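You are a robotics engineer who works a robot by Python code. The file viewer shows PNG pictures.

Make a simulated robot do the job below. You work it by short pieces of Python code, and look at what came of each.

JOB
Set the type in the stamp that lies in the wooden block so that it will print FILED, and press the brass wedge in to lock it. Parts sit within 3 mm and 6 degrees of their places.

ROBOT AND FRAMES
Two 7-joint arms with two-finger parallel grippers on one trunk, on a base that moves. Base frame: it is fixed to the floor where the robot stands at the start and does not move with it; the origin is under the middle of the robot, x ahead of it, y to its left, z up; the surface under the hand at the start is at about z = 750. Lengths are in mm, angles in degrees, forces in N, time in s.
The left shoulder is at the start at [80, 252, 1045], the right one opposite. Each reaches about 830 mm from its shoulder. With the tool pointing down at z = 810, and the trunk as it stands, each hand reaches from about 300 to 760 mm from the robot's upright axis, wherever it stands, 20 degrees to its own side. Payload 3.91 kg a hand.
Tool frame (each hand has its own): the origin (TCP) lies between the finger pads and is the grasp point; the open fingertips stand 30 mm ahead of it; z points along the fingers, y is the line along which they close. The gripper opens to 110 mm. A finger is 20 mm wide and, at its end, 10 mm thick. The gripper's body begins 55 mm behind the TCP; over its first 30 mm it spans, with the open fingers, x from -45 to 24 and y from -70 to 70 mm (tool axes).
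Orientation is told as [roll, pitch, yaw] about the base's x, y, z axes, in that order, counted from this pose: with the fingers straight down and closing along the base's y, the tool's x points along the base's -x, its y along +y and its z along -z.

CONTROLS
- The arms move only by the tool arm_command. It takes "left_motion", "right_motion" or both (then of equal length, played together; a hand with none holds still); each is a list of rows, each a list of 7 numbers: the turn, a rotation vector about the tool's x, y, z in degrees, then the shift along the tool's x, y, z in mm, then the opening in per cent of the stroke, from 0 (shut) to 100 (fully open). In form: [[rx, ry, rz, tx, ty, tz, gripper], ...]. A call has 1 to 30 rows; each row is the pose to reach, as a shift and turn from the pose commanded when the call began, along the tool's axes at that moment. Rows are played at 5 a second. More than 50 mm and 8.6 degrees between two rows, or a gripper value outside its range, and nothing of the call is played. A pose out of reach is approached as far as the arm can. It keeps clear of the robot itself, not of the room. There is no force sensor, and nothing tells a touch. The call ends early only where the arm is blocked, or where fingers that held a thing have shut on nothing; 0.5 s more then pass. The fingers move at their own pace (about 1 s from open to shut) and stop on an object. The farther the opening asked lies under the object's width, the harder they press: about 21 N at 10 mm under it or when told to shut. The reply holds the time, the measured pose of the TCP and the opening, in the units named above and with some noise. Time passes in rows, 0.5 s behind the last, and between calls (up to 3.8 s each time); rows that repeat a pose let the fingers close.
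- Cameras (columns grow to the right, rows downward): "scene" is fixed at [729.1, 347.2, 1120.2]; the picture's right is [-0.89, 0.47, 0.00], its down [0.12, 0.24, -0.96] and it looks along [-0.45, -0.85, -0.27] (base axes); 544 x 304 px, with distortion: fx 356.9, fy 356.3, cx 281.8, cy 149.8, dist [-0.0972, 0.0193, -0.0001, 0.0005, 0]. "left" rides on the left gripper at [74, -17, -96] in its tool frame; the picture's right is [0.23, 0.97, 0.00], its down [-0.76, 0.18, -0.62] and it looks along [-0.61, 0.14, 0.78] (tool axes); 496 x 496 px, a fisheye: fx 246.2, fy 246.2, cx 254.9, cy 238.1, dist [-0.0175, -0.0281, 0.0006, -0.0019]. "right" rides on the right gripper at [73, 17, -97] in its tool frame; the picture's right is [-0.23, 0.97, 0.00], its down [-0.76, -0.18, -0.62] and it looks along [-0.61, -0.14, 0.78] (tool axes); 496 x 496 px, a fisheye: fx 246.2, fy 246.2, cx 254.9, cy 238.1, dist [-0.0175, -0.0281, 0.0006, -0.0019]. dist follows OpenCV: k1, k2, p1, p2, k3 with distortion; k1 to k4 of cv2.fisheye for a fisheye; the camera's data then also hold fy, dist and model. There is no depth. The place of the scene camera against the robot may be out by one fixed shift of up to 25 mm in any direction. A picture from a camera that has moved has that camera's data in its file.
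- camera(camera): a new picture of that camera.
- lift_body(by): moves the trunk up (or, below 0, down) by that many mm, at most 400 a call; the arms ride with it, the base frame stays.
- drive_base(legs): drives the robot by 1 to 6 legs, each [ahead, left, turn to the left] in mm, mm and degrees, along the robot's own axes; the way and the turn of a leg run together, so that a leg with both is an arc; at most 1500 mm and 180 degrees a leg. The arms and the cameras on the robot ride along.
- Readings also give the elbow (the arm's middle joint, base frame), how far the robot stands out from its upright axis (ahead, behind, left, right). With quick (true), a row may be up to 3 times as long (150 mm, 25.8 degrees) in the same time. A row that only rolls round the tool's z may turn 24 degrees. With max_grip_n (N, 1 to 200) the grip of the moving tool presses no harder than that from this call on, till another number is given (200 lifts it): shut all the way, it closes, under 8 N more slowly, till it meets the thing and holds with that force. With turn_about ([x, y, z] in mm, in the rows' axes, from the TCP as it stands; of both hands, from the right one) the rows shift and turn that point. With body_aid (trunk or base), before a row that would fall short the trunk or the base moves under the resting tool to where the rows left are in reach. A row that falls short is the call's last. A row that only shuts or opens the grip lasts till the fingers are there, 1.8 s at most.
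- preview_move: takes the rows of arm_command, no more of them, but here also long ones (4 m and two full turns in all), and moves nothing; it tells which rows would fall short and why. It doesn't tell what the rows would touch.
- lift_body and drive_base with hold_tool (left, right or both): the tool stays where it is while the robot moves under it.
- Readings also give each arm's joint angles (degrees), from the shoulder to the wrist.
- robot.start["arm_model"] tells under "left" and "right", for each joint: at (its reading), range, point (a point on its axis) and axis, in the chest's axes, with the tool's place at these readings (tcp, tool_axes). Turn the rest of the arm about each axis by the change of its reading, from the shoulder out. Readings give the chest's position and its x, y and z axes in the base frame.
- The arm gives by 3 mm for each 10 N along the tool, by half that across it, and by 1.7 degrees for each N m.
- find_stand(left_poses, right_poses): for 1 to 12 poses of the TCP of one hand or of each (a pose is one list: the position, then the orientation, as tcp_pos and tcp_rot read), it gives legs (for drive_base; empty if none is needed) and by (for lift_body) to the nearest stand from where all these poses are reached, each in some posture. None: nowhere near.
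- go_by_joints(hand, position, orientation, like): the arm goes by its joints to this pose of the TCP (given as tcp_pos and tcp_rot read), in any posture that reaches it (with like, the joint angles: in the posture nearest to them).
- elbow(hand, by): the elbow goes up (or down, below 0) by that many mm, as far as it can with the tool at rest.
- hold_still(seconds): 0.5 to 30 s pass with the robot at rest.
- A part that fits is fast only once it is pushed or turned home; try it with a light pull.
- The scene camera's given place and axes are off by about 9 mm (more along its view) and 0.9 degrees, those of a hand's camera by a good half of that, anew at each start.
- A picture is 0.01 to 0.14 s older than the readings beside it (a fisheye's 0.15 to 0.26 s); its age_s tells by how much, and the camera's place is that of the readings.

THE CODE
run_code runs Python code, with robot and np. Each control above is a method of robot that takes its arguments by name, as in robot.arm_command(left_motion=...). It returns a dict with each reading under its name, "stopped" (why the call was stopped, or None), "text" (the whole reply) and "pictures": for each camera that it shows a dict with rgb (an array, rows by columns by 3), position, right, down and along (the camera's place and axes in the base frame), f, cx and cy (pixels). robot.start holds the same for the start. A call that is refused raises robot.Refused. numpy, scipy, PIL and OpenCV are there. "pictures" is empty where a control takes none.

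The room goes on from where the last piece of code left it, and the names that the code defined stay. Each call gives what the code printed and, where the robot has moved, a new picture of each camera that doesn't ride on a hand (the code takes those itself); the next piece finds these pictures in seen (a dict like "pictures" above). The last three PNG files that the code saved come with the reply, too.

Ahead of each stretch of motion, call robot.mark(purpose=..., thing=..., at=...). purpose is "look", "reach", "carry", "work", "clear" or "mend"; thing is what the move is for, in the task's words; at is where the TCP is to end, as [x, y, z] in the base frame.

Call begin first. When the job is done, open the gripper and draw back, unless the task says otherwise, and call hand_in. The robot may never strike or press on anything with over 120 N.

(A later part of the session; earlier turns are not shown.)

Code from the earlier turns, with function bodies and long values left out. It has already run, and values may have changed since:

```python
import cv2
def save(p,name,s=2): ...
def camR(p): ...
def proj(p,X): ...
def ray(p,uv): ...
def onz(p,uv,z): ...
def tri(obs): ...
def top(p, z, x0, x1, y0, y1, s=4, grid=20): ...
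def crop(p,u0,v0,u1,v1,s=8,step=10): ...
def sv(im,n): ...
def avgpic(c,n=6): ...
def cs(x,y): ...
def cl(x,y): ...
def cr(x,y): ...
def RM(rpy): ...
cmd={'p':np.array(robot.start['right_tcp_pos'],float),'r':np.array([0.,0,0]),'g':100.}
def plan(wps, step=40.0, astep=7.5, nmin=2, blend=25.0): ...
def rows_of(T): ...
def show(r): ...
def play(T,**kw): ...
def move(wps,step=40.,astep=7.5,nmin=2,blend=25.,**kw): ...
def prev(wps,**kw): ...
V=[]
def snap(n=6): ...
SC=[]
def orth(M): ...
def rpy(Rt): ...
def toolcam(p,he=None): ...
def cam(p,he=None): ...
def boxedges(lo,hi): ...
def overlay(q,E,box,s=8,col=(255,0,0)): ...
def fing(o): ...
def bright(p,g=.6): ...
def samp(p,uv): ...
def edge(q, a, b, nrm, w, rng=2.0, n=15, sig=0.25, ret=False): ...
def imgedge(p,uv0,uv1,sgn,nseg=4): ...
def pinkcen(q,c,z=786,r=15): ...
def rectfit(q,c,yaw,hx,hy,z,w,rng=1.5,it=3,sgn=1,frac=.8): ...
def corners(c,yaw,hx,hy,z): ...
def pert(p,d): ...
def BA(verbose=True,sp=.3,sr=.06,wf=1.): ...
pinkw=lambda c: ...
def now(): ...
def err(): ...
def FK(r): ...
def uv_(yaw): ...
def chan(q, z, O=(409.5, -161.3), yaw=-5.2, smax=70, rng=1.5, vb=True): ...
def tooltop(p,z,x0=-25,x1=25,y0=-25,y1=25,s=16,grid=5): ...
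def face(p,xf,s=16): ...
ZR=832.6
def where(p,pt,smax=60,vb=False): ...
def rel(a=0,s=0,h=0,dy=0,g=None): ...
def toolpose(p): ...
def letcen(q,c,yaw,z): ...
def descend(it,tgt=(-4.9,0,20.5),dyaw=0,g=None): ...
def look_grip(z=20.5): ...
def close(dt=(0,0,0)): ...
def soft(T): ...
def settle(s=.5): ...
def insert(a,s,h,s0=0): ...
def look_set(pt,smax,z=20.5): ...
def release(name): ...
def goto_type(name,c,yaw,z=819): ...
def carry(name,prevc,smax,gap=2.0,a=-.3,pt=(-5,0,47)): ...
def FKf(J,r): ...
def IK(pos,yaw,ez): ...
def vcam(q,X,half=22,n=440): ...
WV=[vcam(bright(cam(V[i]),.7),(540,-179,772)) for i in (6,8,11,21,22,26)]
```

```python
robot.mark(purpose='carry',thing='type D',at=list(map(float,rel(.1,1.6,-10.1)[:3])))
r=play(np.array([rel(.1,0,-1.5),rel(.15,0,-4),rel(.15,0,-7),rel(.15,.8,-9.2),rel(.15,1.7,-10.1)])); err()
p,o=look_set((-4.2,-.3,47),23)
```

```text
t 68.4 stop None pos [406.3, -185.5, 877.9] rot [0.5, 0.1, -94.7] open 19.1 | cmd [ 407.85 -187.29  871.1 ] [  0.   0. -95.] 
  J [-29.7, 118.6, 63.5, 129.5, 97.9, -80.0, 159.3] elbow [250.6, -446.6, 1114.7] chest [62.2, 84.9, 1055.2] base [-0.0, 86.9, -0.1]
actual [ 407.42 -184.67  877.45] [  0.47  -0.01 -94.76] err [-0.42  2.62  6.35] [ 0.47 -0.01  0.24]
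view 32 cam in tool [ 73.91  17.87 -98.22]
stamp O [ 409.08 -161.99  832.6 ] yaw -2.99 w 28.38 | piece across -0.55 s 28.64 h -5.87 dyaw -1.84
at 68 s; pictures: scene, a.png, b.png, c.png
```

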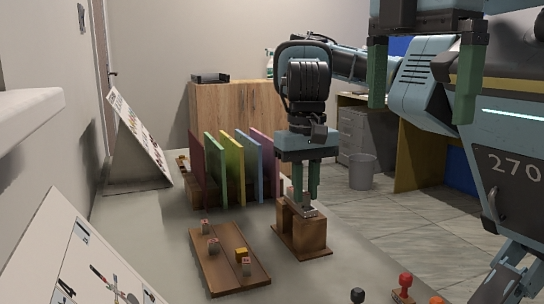

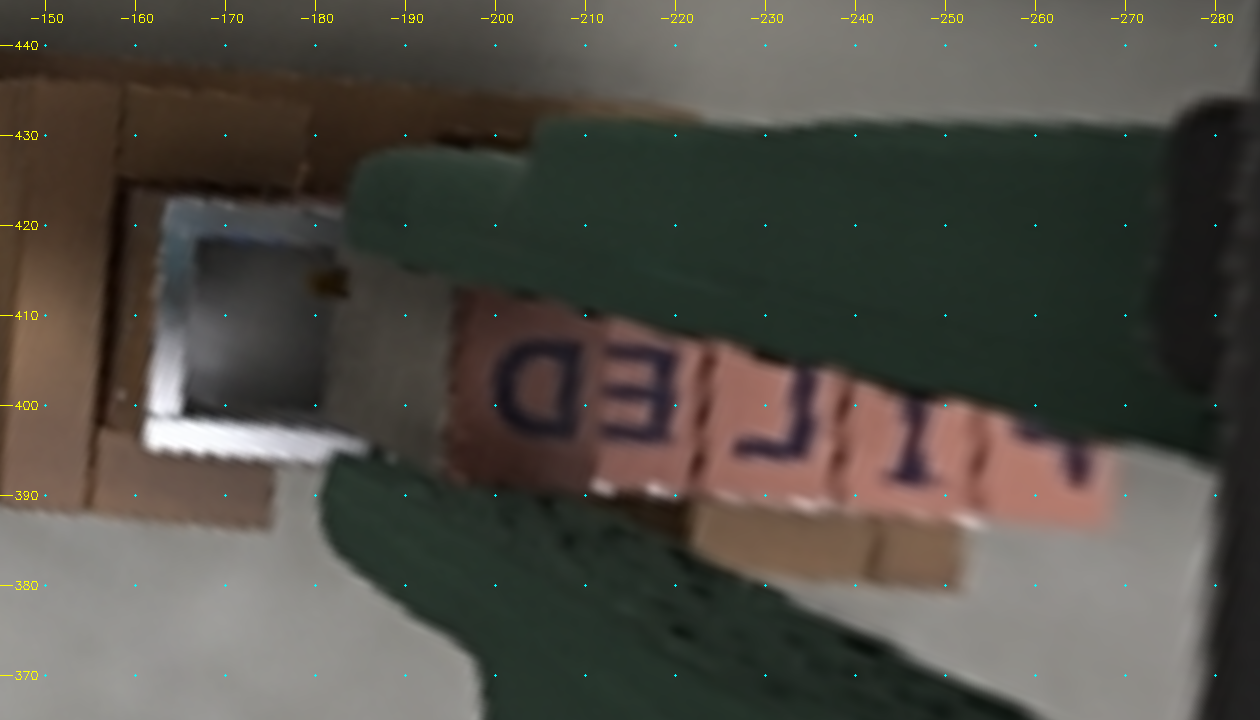

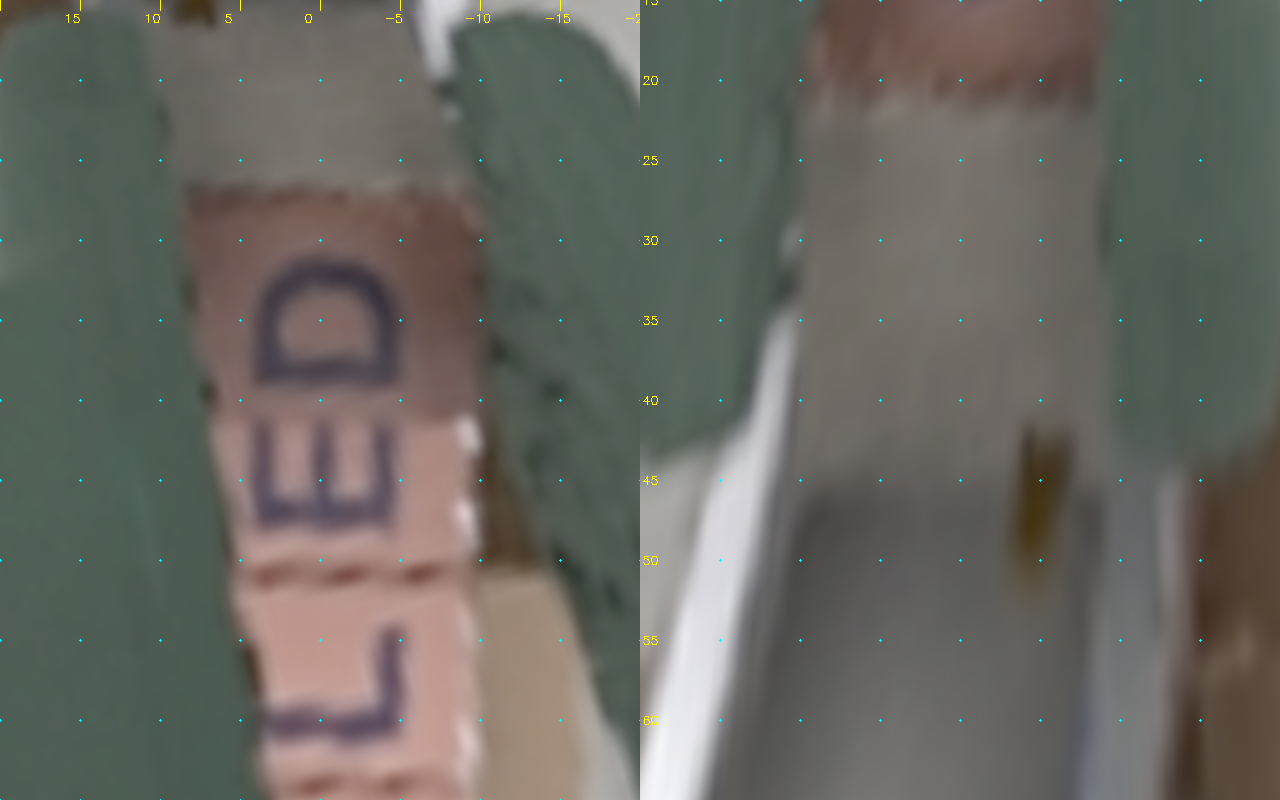

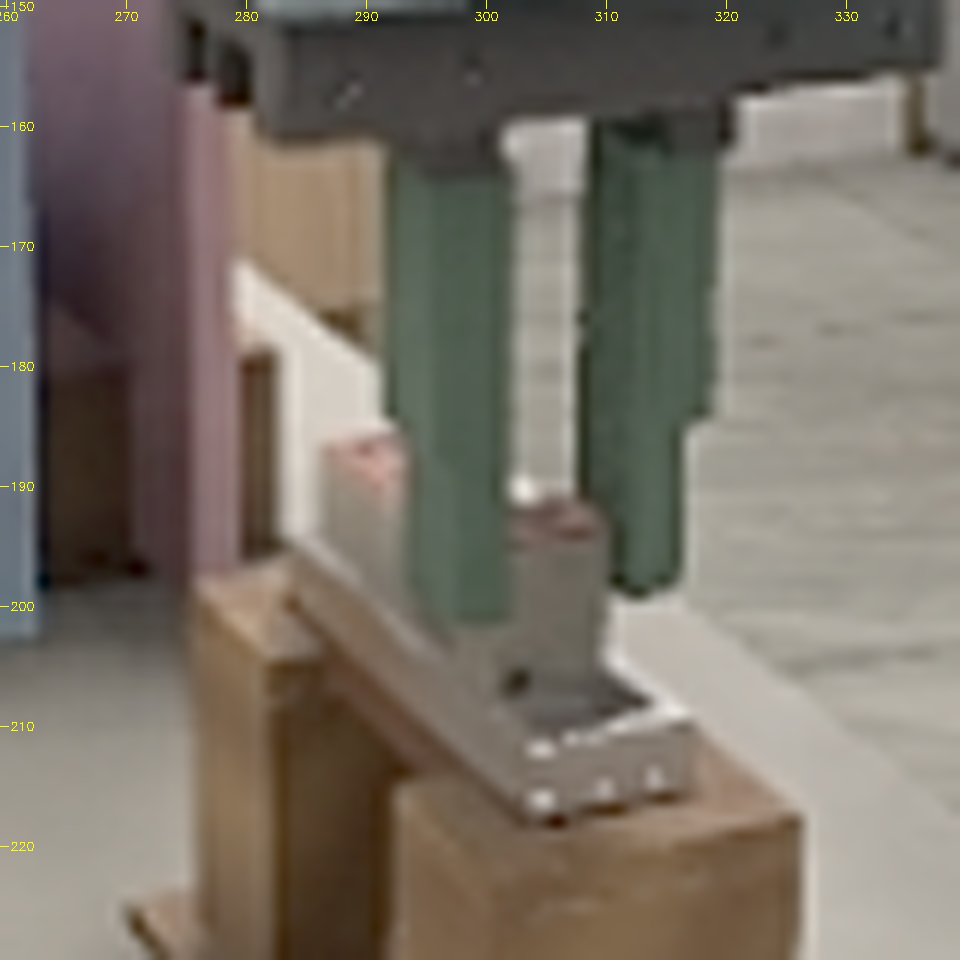

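```python
robot.mark(purpose='mend',thing='type D',at=list(map(float,rel(-.9,-1.7,4)[:3])))
r=play(np.array([rel(0,-1.2,3.5),rel(0,-1.9,6.6),rel(-.3,-1.9,6.9),rel(-.6,-1.9,6.7),rel(-.9,-1.9,6.2),rel(-.9,-1.9,5.2),rel(-.8,-1.8,4)])); err()
p,o=look_set((-4.2,-.3,47),23)
```

```text
t 70.2 stop None pos [406.5, -184.3, 873.7] rot [0.1, -0.2, -94.8] open 18.9 | cmd [ 407.21 -185.43  875.1 ] [  0.   0. -95.] 
  J [-30.0, 118.9, 63.0, 129.5, 97.7, -79.6, 159.6] elbow [252.4, -448.4, 1113.9] chest [62.9, 85.3, 1055.9] base [-0.0, 86.9, -0.1]
actual [ 406.66 -185.29  872.5 ] [  0.16  -0.14 -94.93] err [-0.54  0.14 -2.6 ] [ 0.16 -0.14  0.07]
view 33 cam in tool [ 71.72  17.   -97.72]
stamp O [ 408.45 -162.29  832.6 ] yaw -0.70 w 28.65 | piece across -1.76 s 27.16 h -5.29 dyaw -4.22
at 70 s; pictures: scene, a.png, b.png, c.png
```

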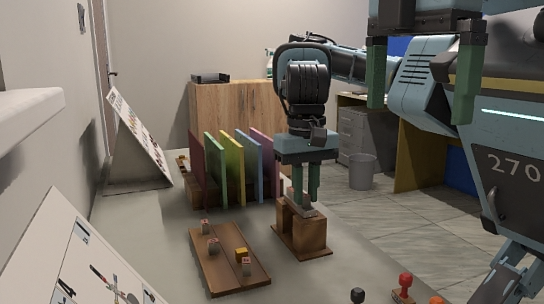

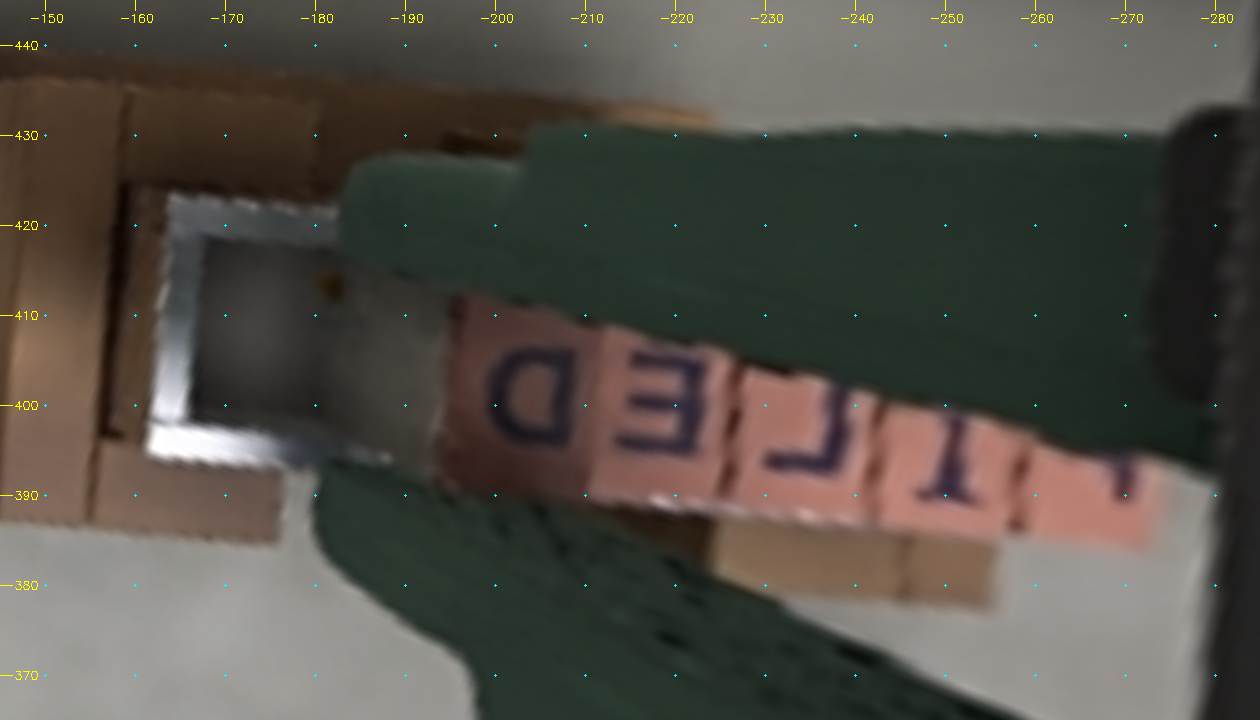

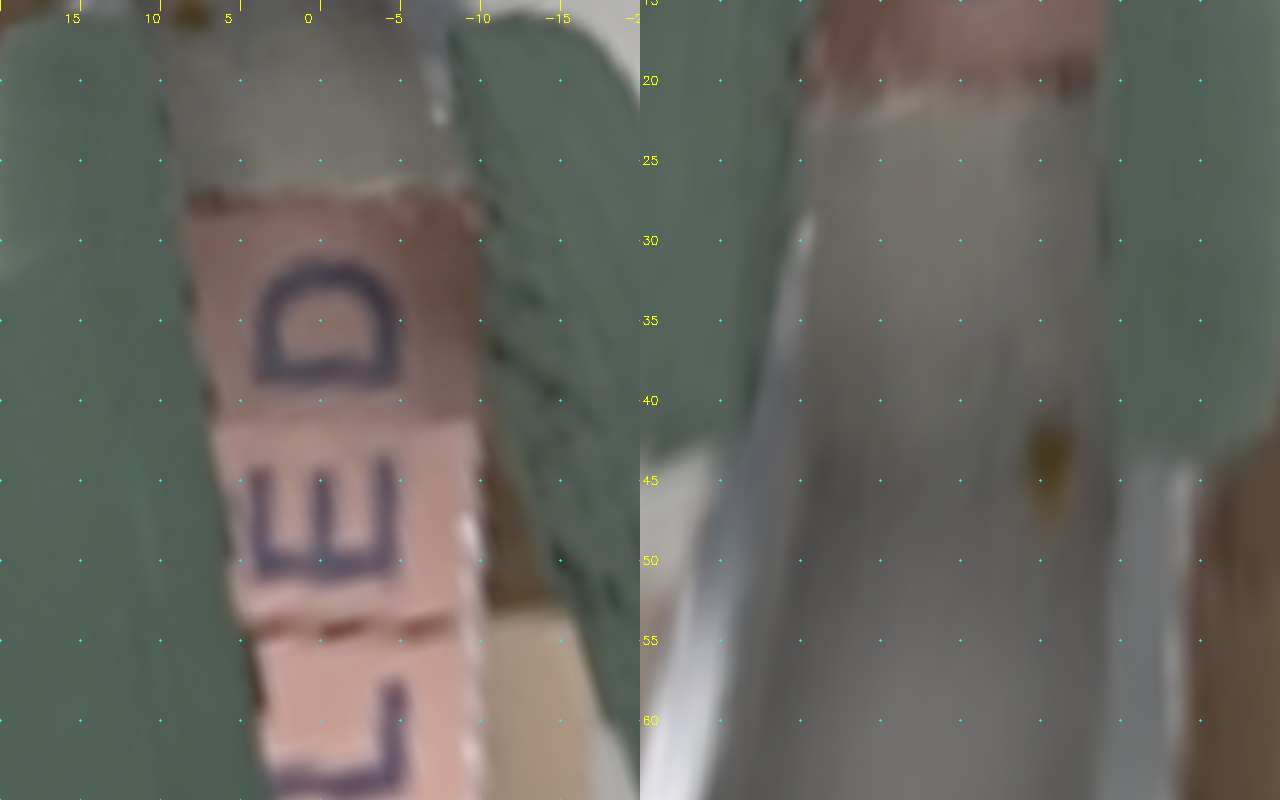

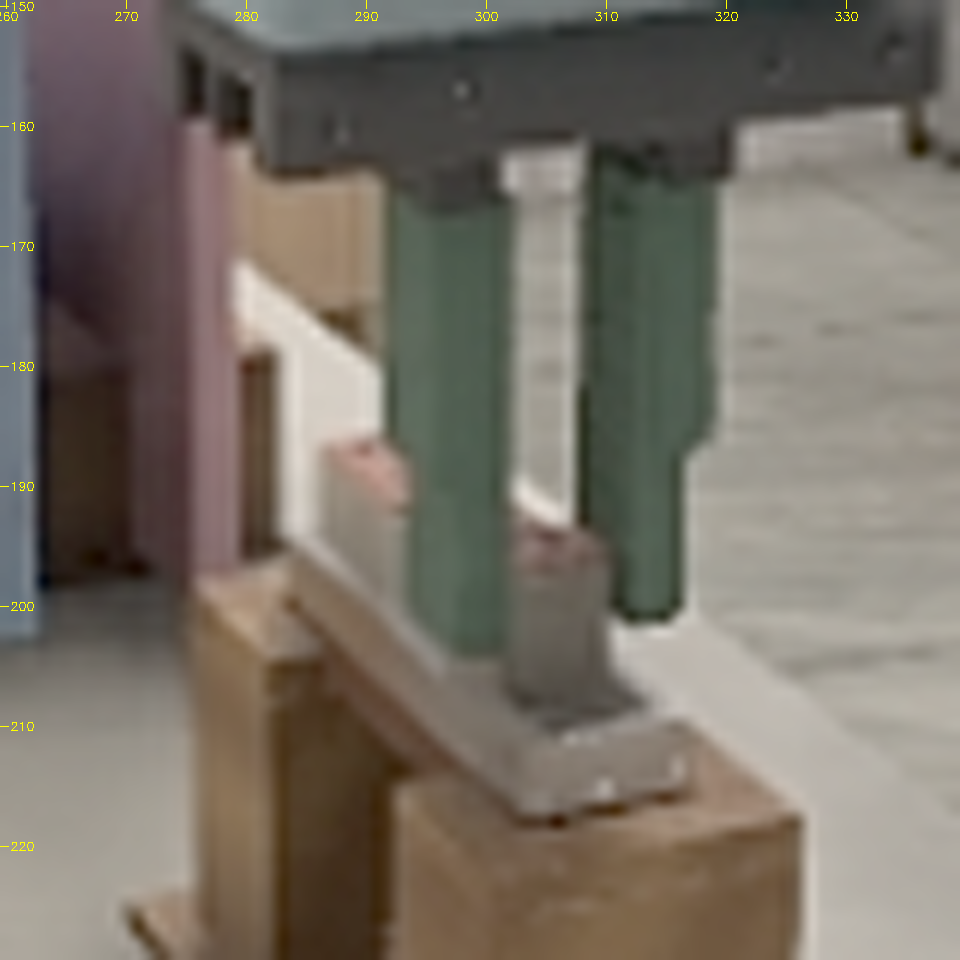

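```python
robot.mark(purpose='carry',thing='type D',at=list(map(float,rel(0,1.9,-4)[:3])))
r=play(np.array([rel(0,.7,-1.5),rel(0,1.6,-2.8),rel(0,1.9,-4.0)])); err()
p,o=look_set((-4.3,-.3,47),23)
```

```text
t 71.1 stop None pos [407.4, -186.7, 870.6] rot [0.0, -0.2, -94.8] open 18.9 | cmd [ 407.04 -187.32  871.1 ] [  0.   0. -95.] 
  J [-30.2, 118.7, 62.6, 129.5, 97.2, -79.3, 159.4] elbow [251.4, -445.9, 1114.5] chest [62.9, 85.3, 1055.9] base [-0.0, 86.9, -0.1]
actual [ 408.28 -186.34  870.41] [ -0.    -0.18 -94.93] err [ 1.23  0.98 -0.69] [-0.   -0.18  0.07]
view 34 cam in tool [ 73.2   17.71 -98.66]
stamp O [ 409.22 -162.55  832.6 ] yaw -3.42 w 29.05 | piece across -0.81 s 28.90 h -8.73 dyaw -1.49
at 71 s; pictures: scene, a.png, b.png, c.png
```

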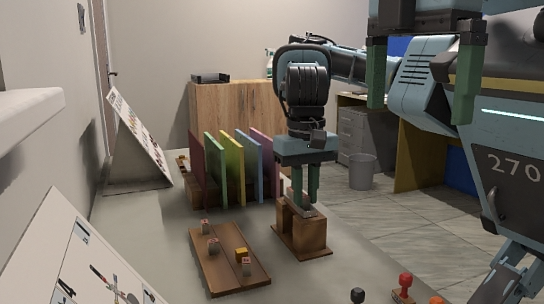

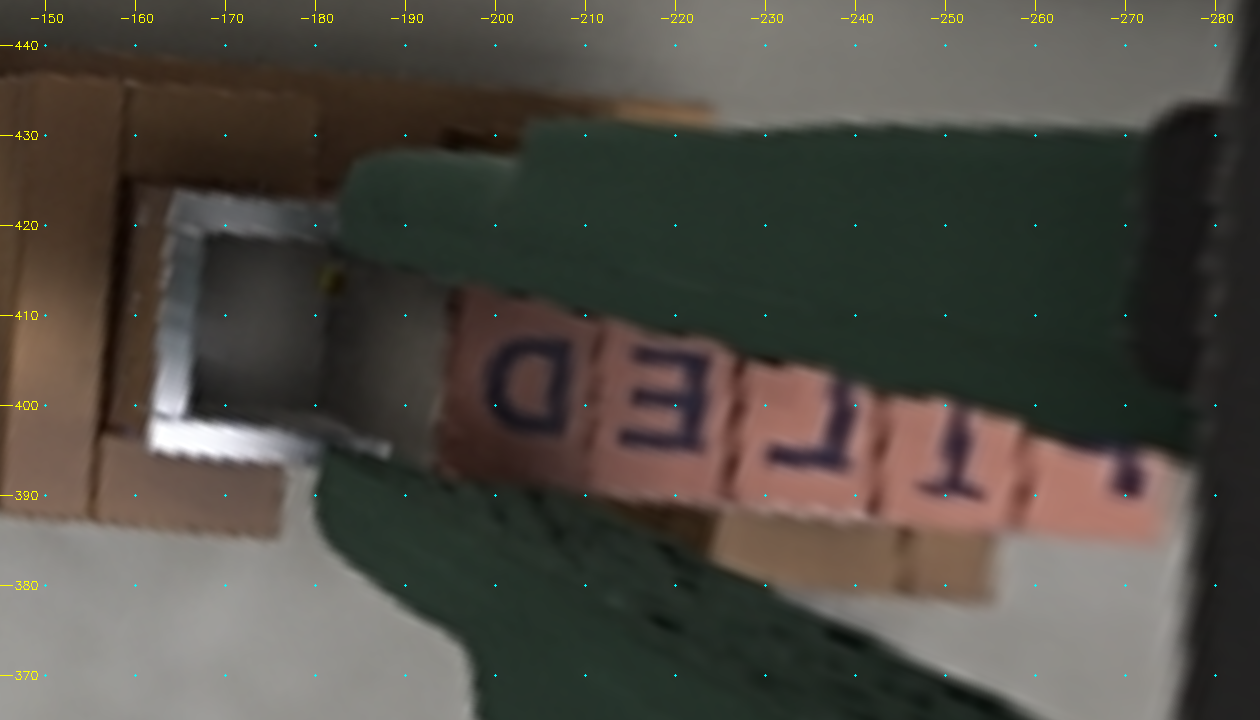

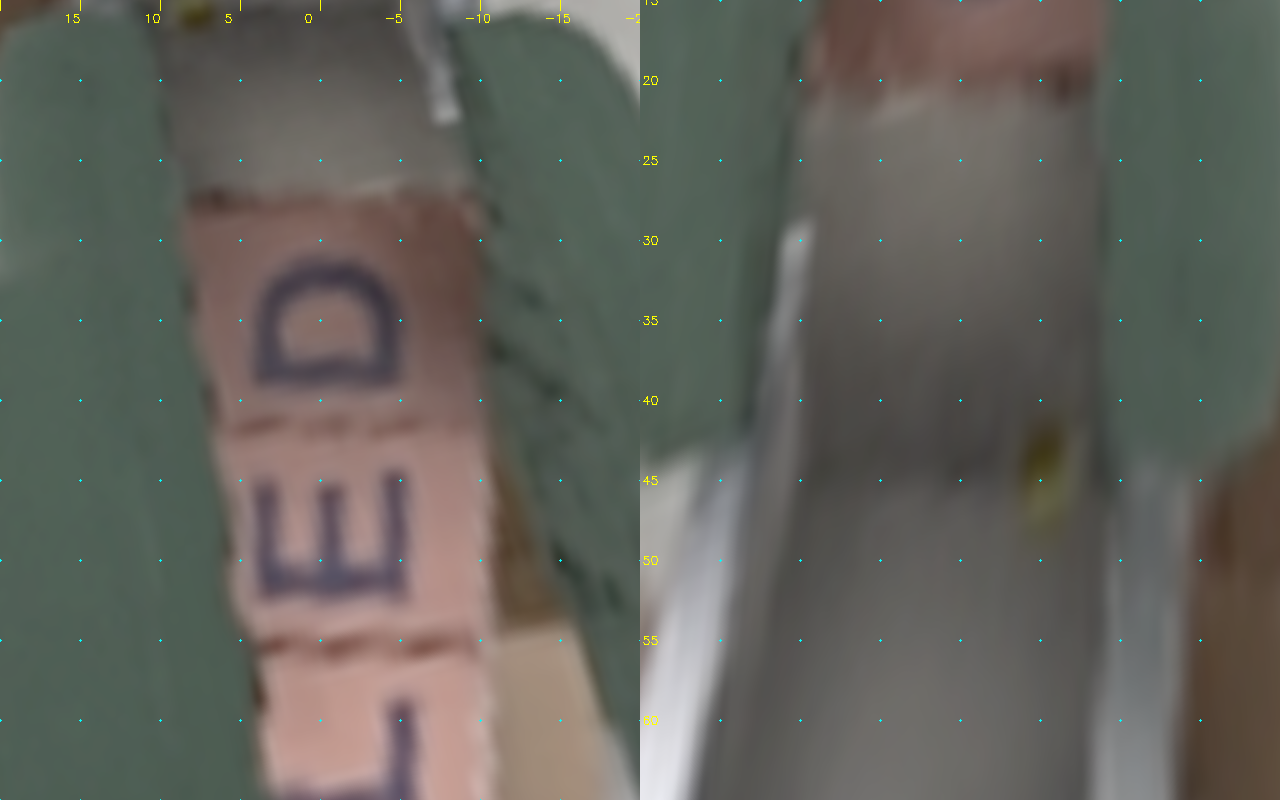

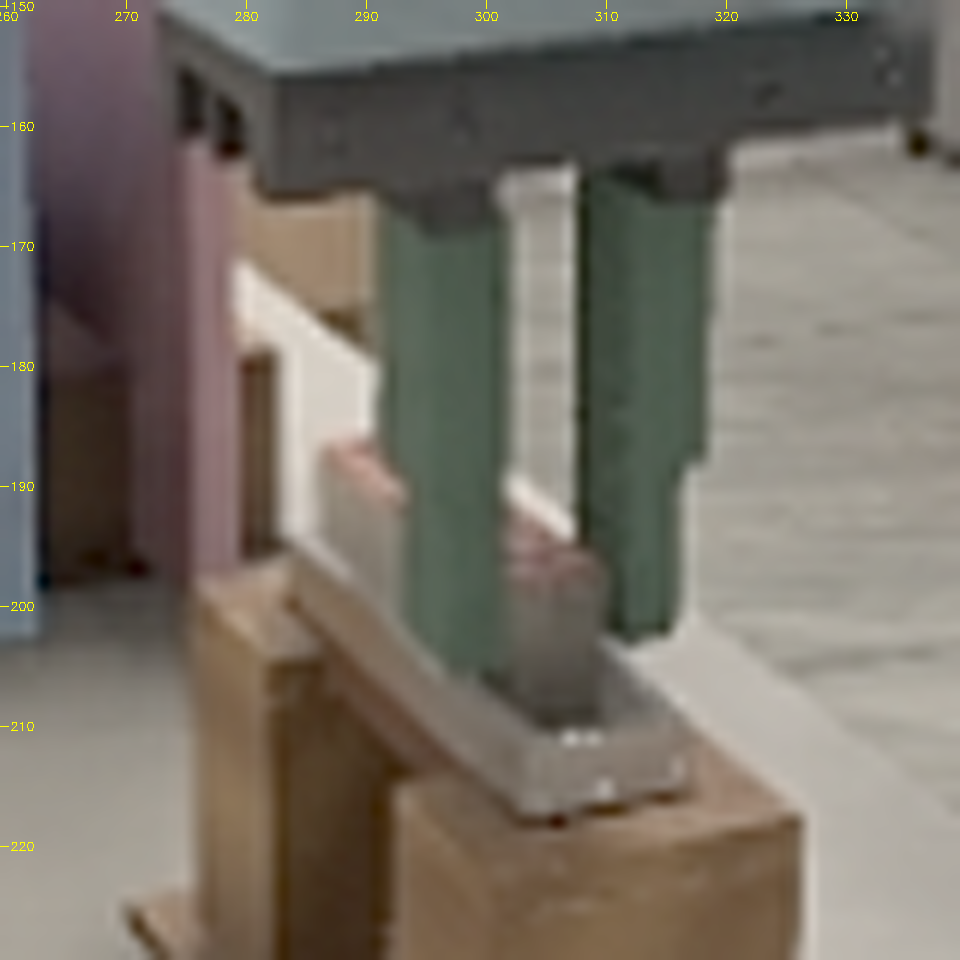

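```python
CD=cmd['p'].copy()
def wv(i,x,y): return (WV[i],np.array([x-440*(i%3),y-440*(i//3)],float))
C={'t+x+y':[wv(0,130,88),wv(1,595,62),wv(2,1045,322),wv(3,85,592),wv(4,521,610),wv(5,1168,512)],
't+x-y':[wv(0,292,72),wv(1,757,63),wv(2,971,183),wv(3,203,506),wv(4,623,507),wv(5,1250,622)],
't-x-y':[wv(0,312,265),wv(1,757,248),wv(2,1151,92),wv(3,342,630),wv(4,779,621),wv(5,1076,713)],
't-x+y':[wv(0,146,281),wv(1,589,243),wv(2,1226,218),wv(3,222,718),wv(4,674,734),wv(5,997,598)],
'b-x+y':[wv(0,158,331),wv(1,599,333),wv(2,1212,275),wv(3,221,820),wv(4,673,803),wv(5,1006,690)],
'b-x-y':[wv(0,300,317),wv(1,744,337),wv(3,332,735),wv(4,765,695),wv(5,1078,808)],
'b+x+y':[wv(2,1060,360),wv(3,98,702),wv(4,533,688)]}
WC={}
for k,ob in C.items():
    X,e=tri(ob); WC[k]=X; print(k,X.round(2),np.abs(e).max())
for a,b in [('t+x+y','t+x-y'),('t-x+y','t-x-y'),('t+x+y','t-x+y'),('t+x-y','t-x-y'),('b-x+y','b-x-y'),('b+x+y','b-x+y')]:
    d=WC[a]-WC[b]; print(a,b,np.linalg.norm(d[:2]).round(2),np.degrees(np.arctan2(d[1],d[0])).round(1))
# rib end and end wall
for vi in (8,10,15,16,19,20):
    q=cam(V[vi]); O,yw,wd=chan(q,ZR,(409.5,-162.3),-5,45,vb=False); ex,ey=uv_(yw)
    a=O-ey*20.5+[0,0,-5.5]
    s=20.5+edge(q,a+ex*4.6,a+ex*6.4,-ey,(1,0,-1),2.5); 
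    print(vi,'rib end',round(s,2))
q=cam(V[34]); O,yw,wd=chan(q,ZR,(409.2,-162.5),-5,23,vb=False); ex,ey=uv_(-5); a=O-ey*4
print('wall',4-edge(q,a-ex*8,a+ex*8,ey,(0,0,1),1.5))
```

```text
t+x+y [ 552.16 -172.82  780.35] 15.1
t+x-y [ 550.38 -188.13  780.7 ] 16.5
t-x-y [ 530.89 -186.02  780.12] 16.2
t-x+y [ 532.65 -170.81  780.04] 14.0
b-x+y [ 532.66 -170.68  760.76] 14.1
b-x-y [ 531.35 -186.34  759.94] 6.6
b+x+y [ 550.69 -171.47  763.02] 7.5
t+x+y t+x-y 15.42 83.4
t-x+y t-x-y 15.32 83.4
t+x+y t-x+y 19.61 -5.9
t+x-y t-x-y 19.6 -6.2
b-x+y b-x-y 15.71 85.2
b+x+y b-x+y 18.05 -2.5
8 rib end 21.4
10 rib end 21.1
15 rib end 20.8
16 rib end 20.7
19 rib end 20.5
20 rib end 20.6
wall 4.000000000000009
at 71 s; pictures: none, as the robot has not moved
```

```python
release('type D')
yaw=-96.2; ex,ey=uv_(yaw); g=np.r_[541.3,-179.4,815]-ex*4.0; c0=cmd['p']
robot.mark(purpose='reach',thing='brass wedge',at=list(map(float,g)))
T=soft(plan([(c0[0],c0[1]+.7,902,-95,27),(493,-180,893,-95.6,27),(g[0],g[1],848,yaw,27),(*g,yaw,27)],step=30,blend=13))
r=play(T); settle(); err(); p=snap()
sv(np.hstack([tooltop(bright(p),35)[:,80:-80],face(bright(p),4)[160:]]),'b.png'); save(bright(p,.8),'a.png',2)
s_=avgpic('scene'); S5=s_; sv(crop(bright(s_),260,150,340,230,12),'c.png')
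yel=(1,.3,-1.3)
print(np.hstack(rectfit(toolcam(p),(-4,0),0,8,10,35,(0,1,-1),2)).round(2))
```

```text
t 71.6 stop None pos [407.4, -186.8, 870.5] rot [0.0, -0.1, -94.8] open 26.8 | cmd [ 407.04 -187.32  871.4 ] [  0.   0. -95.] 
  J [-30.2, 118.6, 62.6, 129.5, 97.2, -79.3, 159.4] elbow [251.4, -445.9, 1114.5] chest [62.9, 85.3, 1055.9] base [-0.0, 86.9, -0.1]
t 74.3 stop None pos [541.8, -174.6, 815.1] rot [0.3, -0.2, -95.9] open 26.8 | cmd [ 541.73 -175.42  815.  ] [  0.    0.  -96.2] 
  J [-41.3, 135.7, 61.9, 98.9, 98.3, -71.6, 146.6] elbow [331.4, -381.0, 1095.6] chest [63.3, 84.2, 1054.2] base [-0.0, 86.9, -0.1]
actual [ 541.29 -174.95  814.81] [  0.24  -0.24 -95.97] err [-0.44  0.47 -0.19] [ 0.24 -0.24  0.23]
view 35 cam in tool [ 72.48  16.41 -98.47]
[-4.51  0.64  0.87  7.51  9.66]
at 75 s; pictures: scene, b.png, a.png, c.png
```

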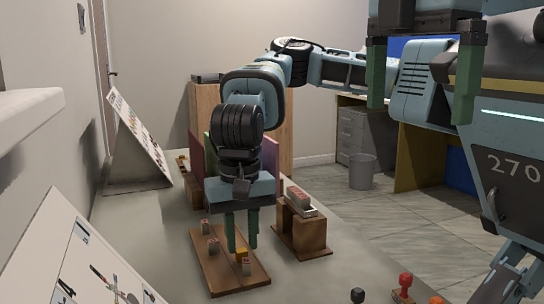

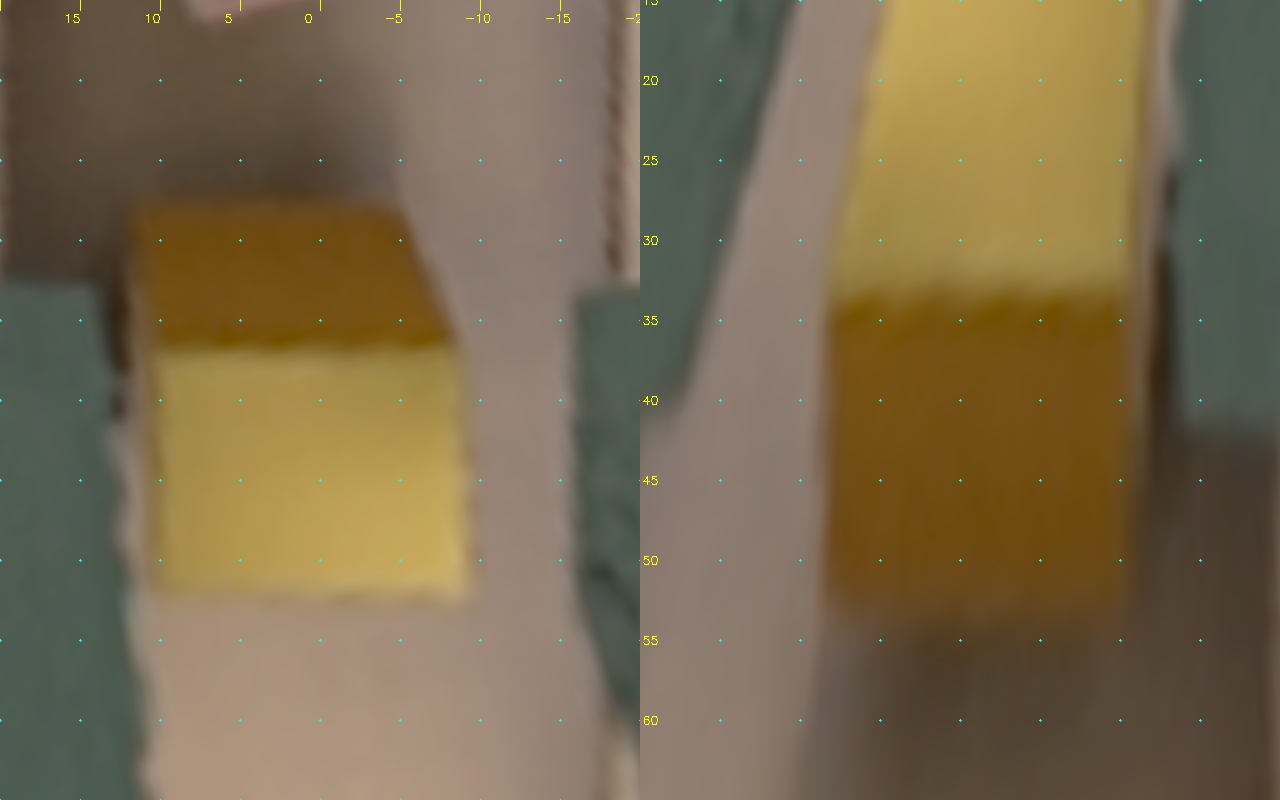

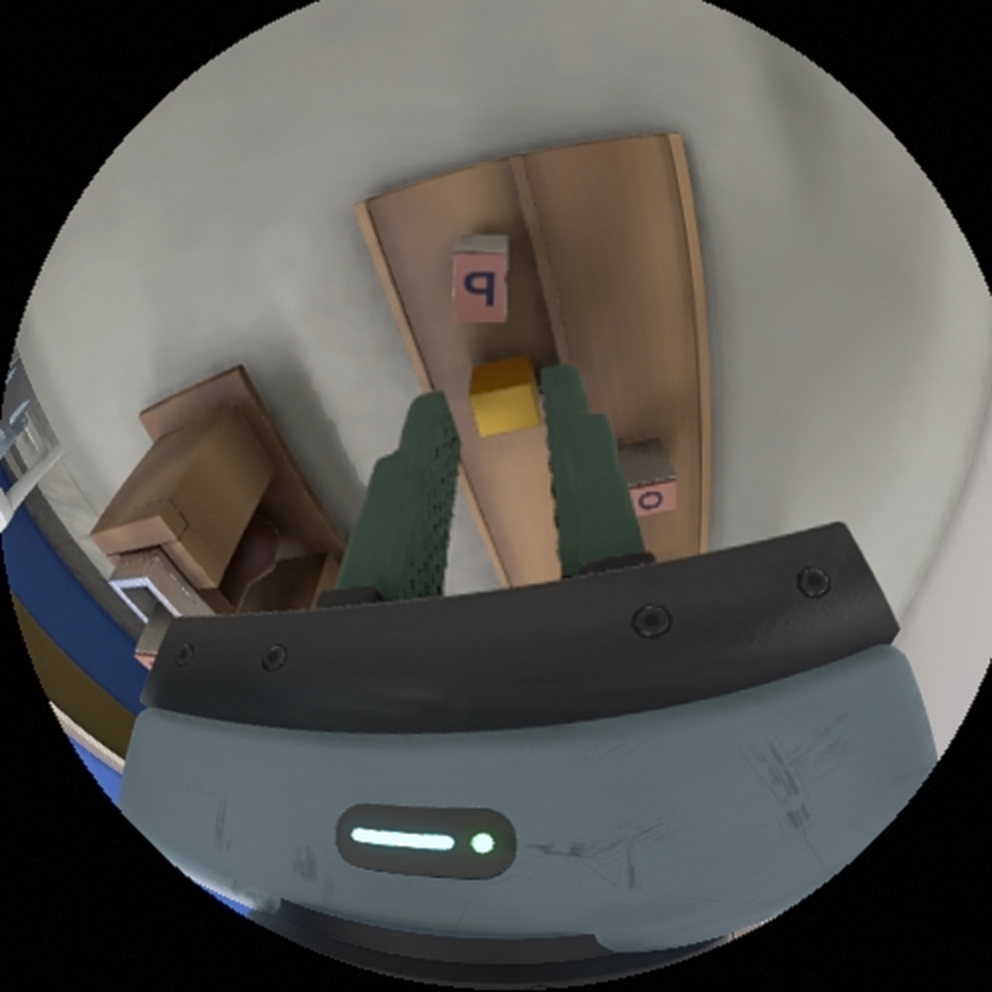

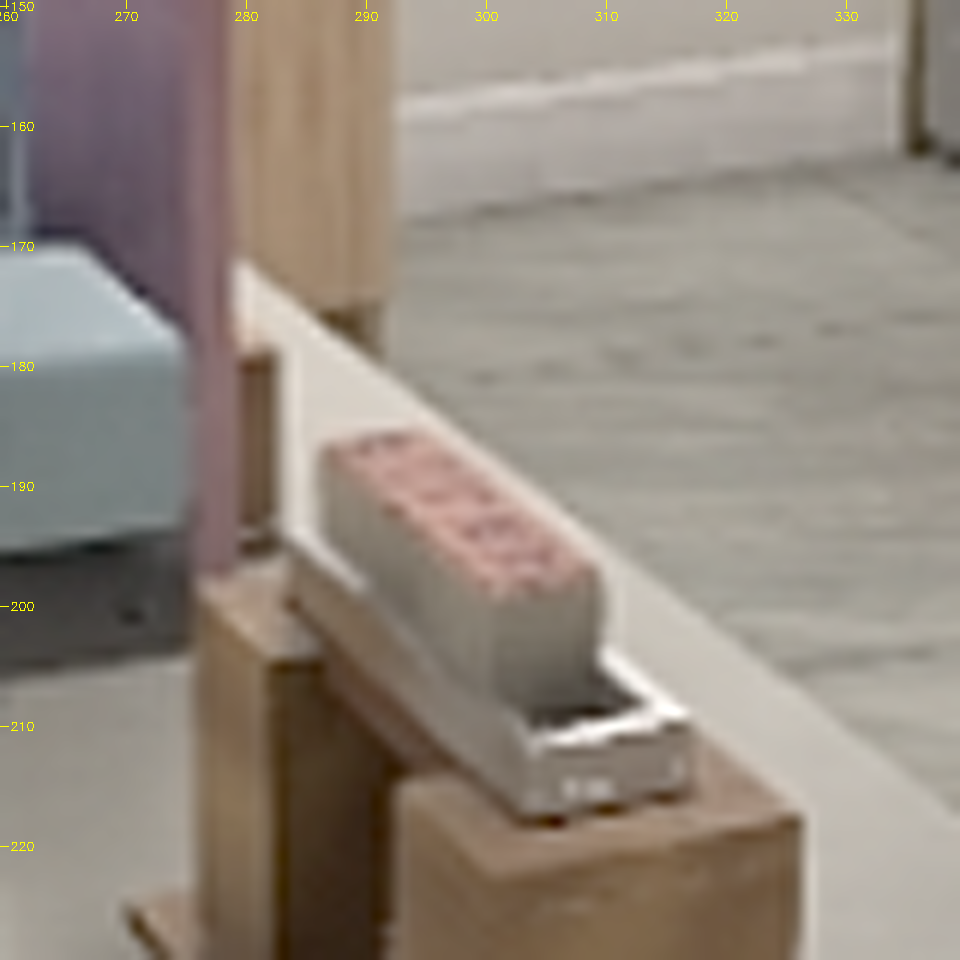

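```python
r=descend((-4.4,.8,35),tgt=(-4.2,0,22),dyaw=0)
r=close(); p=look_grip(22)
def look_w(pt=(-4.2,-.3,42.5),z=22):
    p=snap(); o=where(p,pt,smax=13.1) if False else None
    sv(top(cam(p),ZR,380,440,-225,-135,14,10),'a.png')
    sv(np.hstack([tooltop(bright(p),z,-28,22)[:,80:-80],face(bright(p),pt[0]+7.8)[160:]]),'b.png')
    s_=avgpic('scene'); SC.append((s_,len(V)-1)); sv(crop(bright(s_),260,150,340,230,12),'c.png'); return p
if 17<r['right_opening']<21:
    ex,ey=uv_(-5.0); g=CD+ey*17+ex*-.4; g[2]=878.; c0=cmd['p']
    robot.mark(purpose='carry',thing='brass wedge',at=list(map(float,g)))
    T=soft(plan([(*c0[:2],845,-96.2,0),(478,-171,898,-95.5,0),(g[0],g[1]+1.5,900,-95,0),(*g,-95,0)],step=28,blend=14)); print(T.round(1))
    r=play(T); settle(); err(); p=look_w()
```

```text
t 76.1 stop None pos [543.0, -175.7, 800.3] rot [0.3, -0.2, -95.9] open 26.8 | cmd [ 542.51 -175.71  802.  ] [  0.    0.  -96.2] 
  J [-43.7, 135.8, 62.8, 98.2, 96.7, -71.0, 146.6] elbow [331.7, -382.3, 1086.0] chest [63.3, 84.2, 1054.4] base [-0.0, 86.9, -0.1]
t 76.7 stop None pos [542.9, -175.8, 800.3] rot [0.2, -0.1, -96.4] open 19.0 | cmd [ 542.51 -175.71  802.  ] [  0.    0.  -96.2] 
  J [-43.6, 135.8, 62.7, 98.2, 96.7, -71.0, 147.1] elbow [333.8, -378.3, 1085.4] chest [63.3, 84.2, 1054.4] base [-0.0, 86.9, -0.1]
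view 36 cam in tool [ 72.81  16.71 -99.57]
[[ 542.5 -175.7  812.3    0.     0.   -96.2    0. ]
 [ 542.4 -175.7  832.9    0.     0.   -96.2    0. ]
 [ 530.6 -174.8  854.8    0.     0.   -96.1    0. ]
 [ 510.7 -173.4  871.1    0.     0.   -95.9    0. ]
 [ 490.8 -171.9  887.5    0.     0.   -95.6    0. ]
 [ 467.9 -170.7  898.1    0.     0.   -95.4    0. ]
 [ 442.1 -169.9  899.     0.     0.   -95.2    0. ]
 [ 416.4 -169.1  899.2    0.     0.   -95.1    0. ]
 [ 408.1 -169.8  886.6    0.     0.   -95.     0. ]
 [ 408.1 -170.1  881.     0.     0.   -95.     0. ]
 [ 408.1 -170.3  878.7    0.     0.   -95.     0. ]
 [ 408.1 -170.3  878.     0.     0.   -95.     0. ]]
t 79.6 stop None pos [407.9, -170.1, 877.7] rot [-0.1, -0.2, -94.9] open 19.0 | cmd [ 408.13 -170.35  878.  ] [  0.   0. -95.] 
  J [-29.8, 121.8, 63.7, 129.2, 99.0, -79.3, 161.8] elbow [263.3, -437.1, 1121.8] chest [63.5, 84.4, 1053.9] base [-0.0, 86.9, -0.1]
actual [ 408.77 -169.49  876.44] [ -0.08  -0.27 -94.89] err [ 0.65  0.86 -1.56] [-0.08 -0.27  0.11]
view 37 cam in tool [ 73.75  17.57 -97.29]
at 80 s; pictures: scene, a.png, b.png, c.png
```

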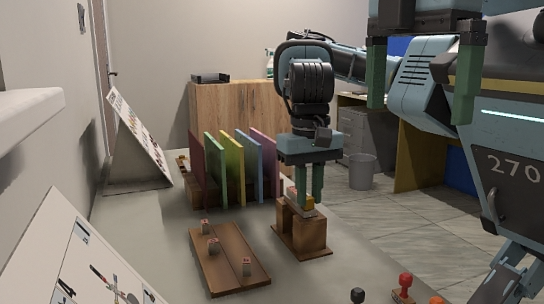

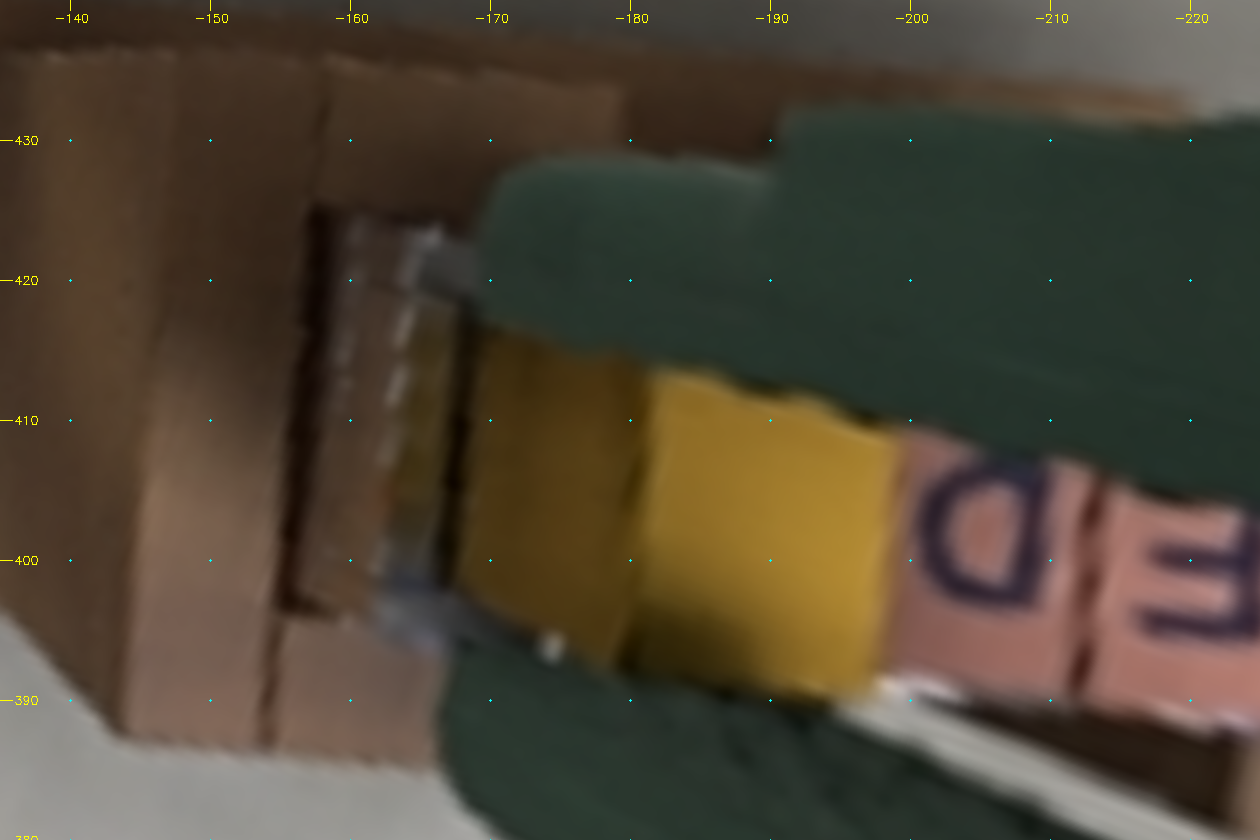

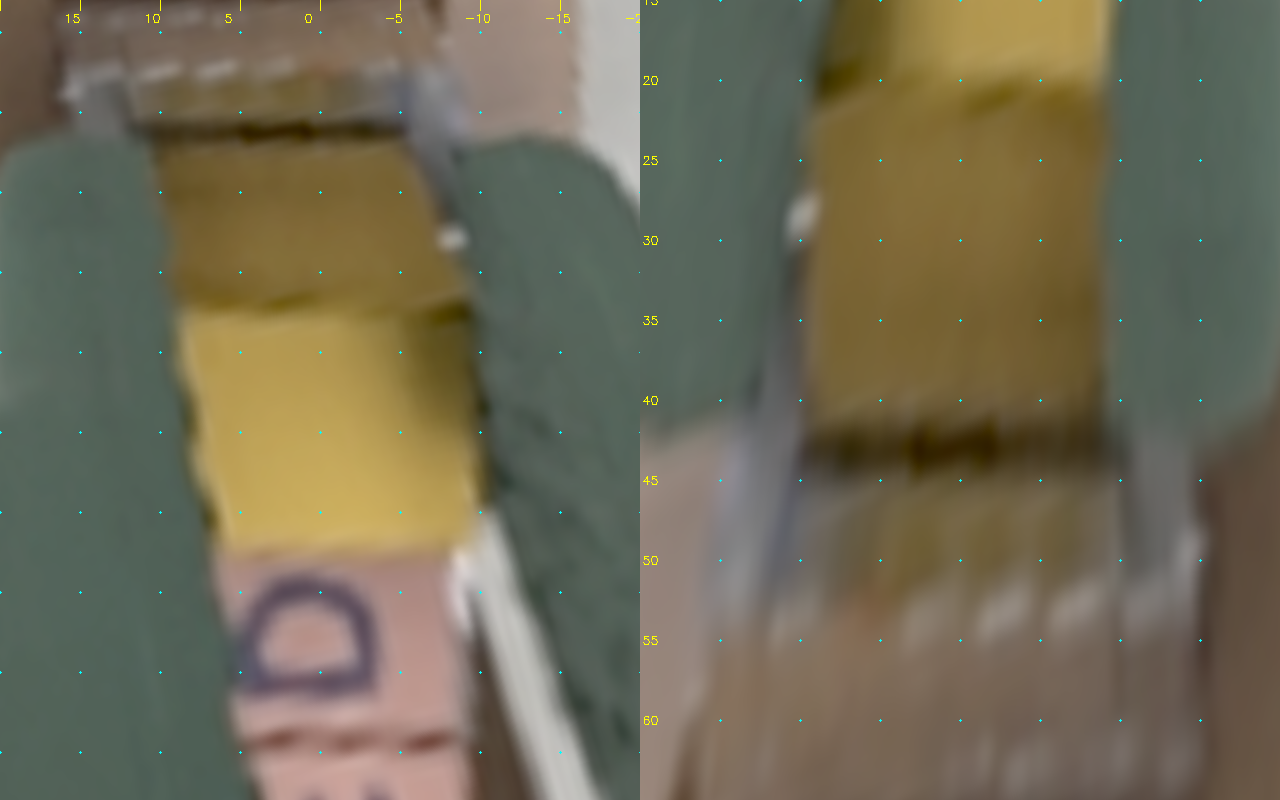

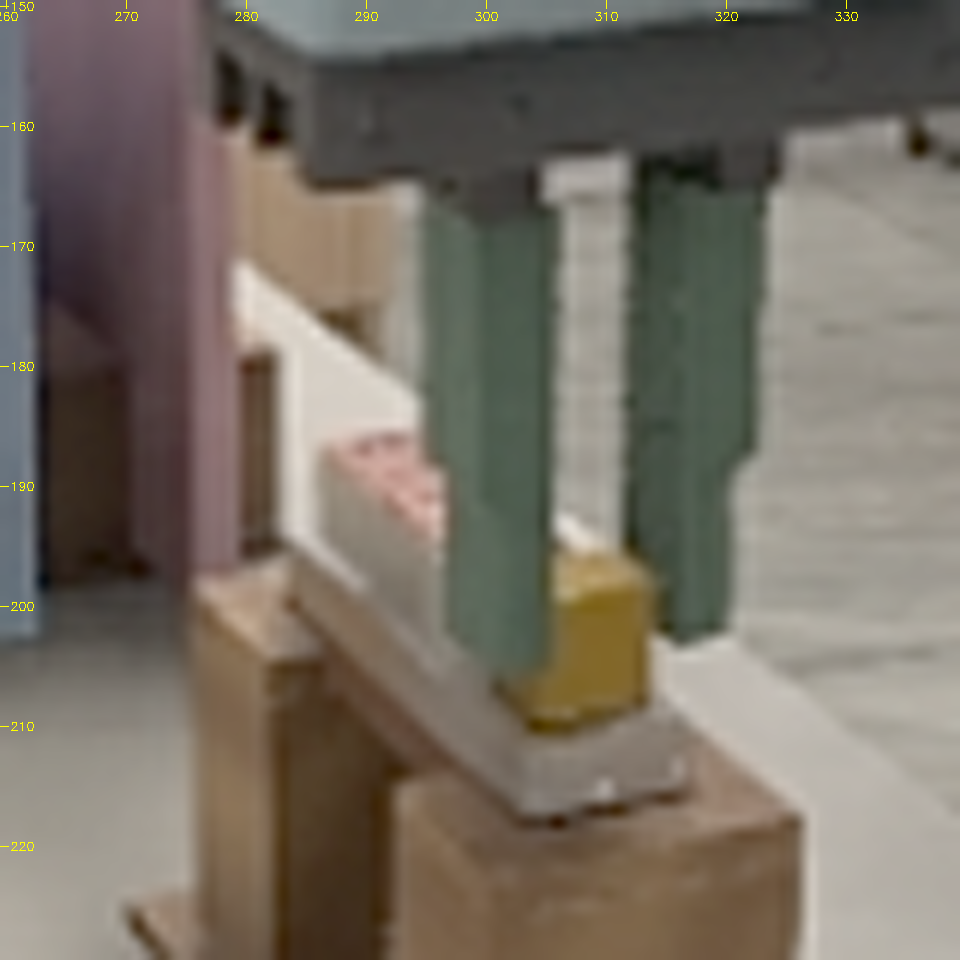

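```python
robot.mark(purpose='carry',thing='brass wedge',at=list(map(float,rel(0,.8,-6)[:3])))
r=play(np.array([rel(0,.6,-.8),rel(0,.8,-2.2),rel(0,.8,-4),rel(0,.8,-6)])); err(); p=look_w()
```

```text
t 81.1 stop None pos [407.4, -170.7, 872.2] rot [-0.1, -0.1, -94.9] open 19.0 | cmd [ 408.06 -171.15  872.  ] [  0.   0. -95.] 
  J [-30.2, 121.7, 63.2, 129.3, 98.3, -78.7, 161.8] elbow [261.6, -433.7, 1118.6] chest [63.5, 84.3, 1053.9] base [-0.0, 86.9, -0.1]
actual [ 409.14 -170.39  869.7 ] [ -0.14  -0.23 -94.92] err [ 1.09  0.75 -2.3 ] [-0.14 -0.23  0.08]
view 38 cam in tool [ 73.5   18.51 -96.16]
at 81 s; pictures: scene, a.png, b.png, c.png
```

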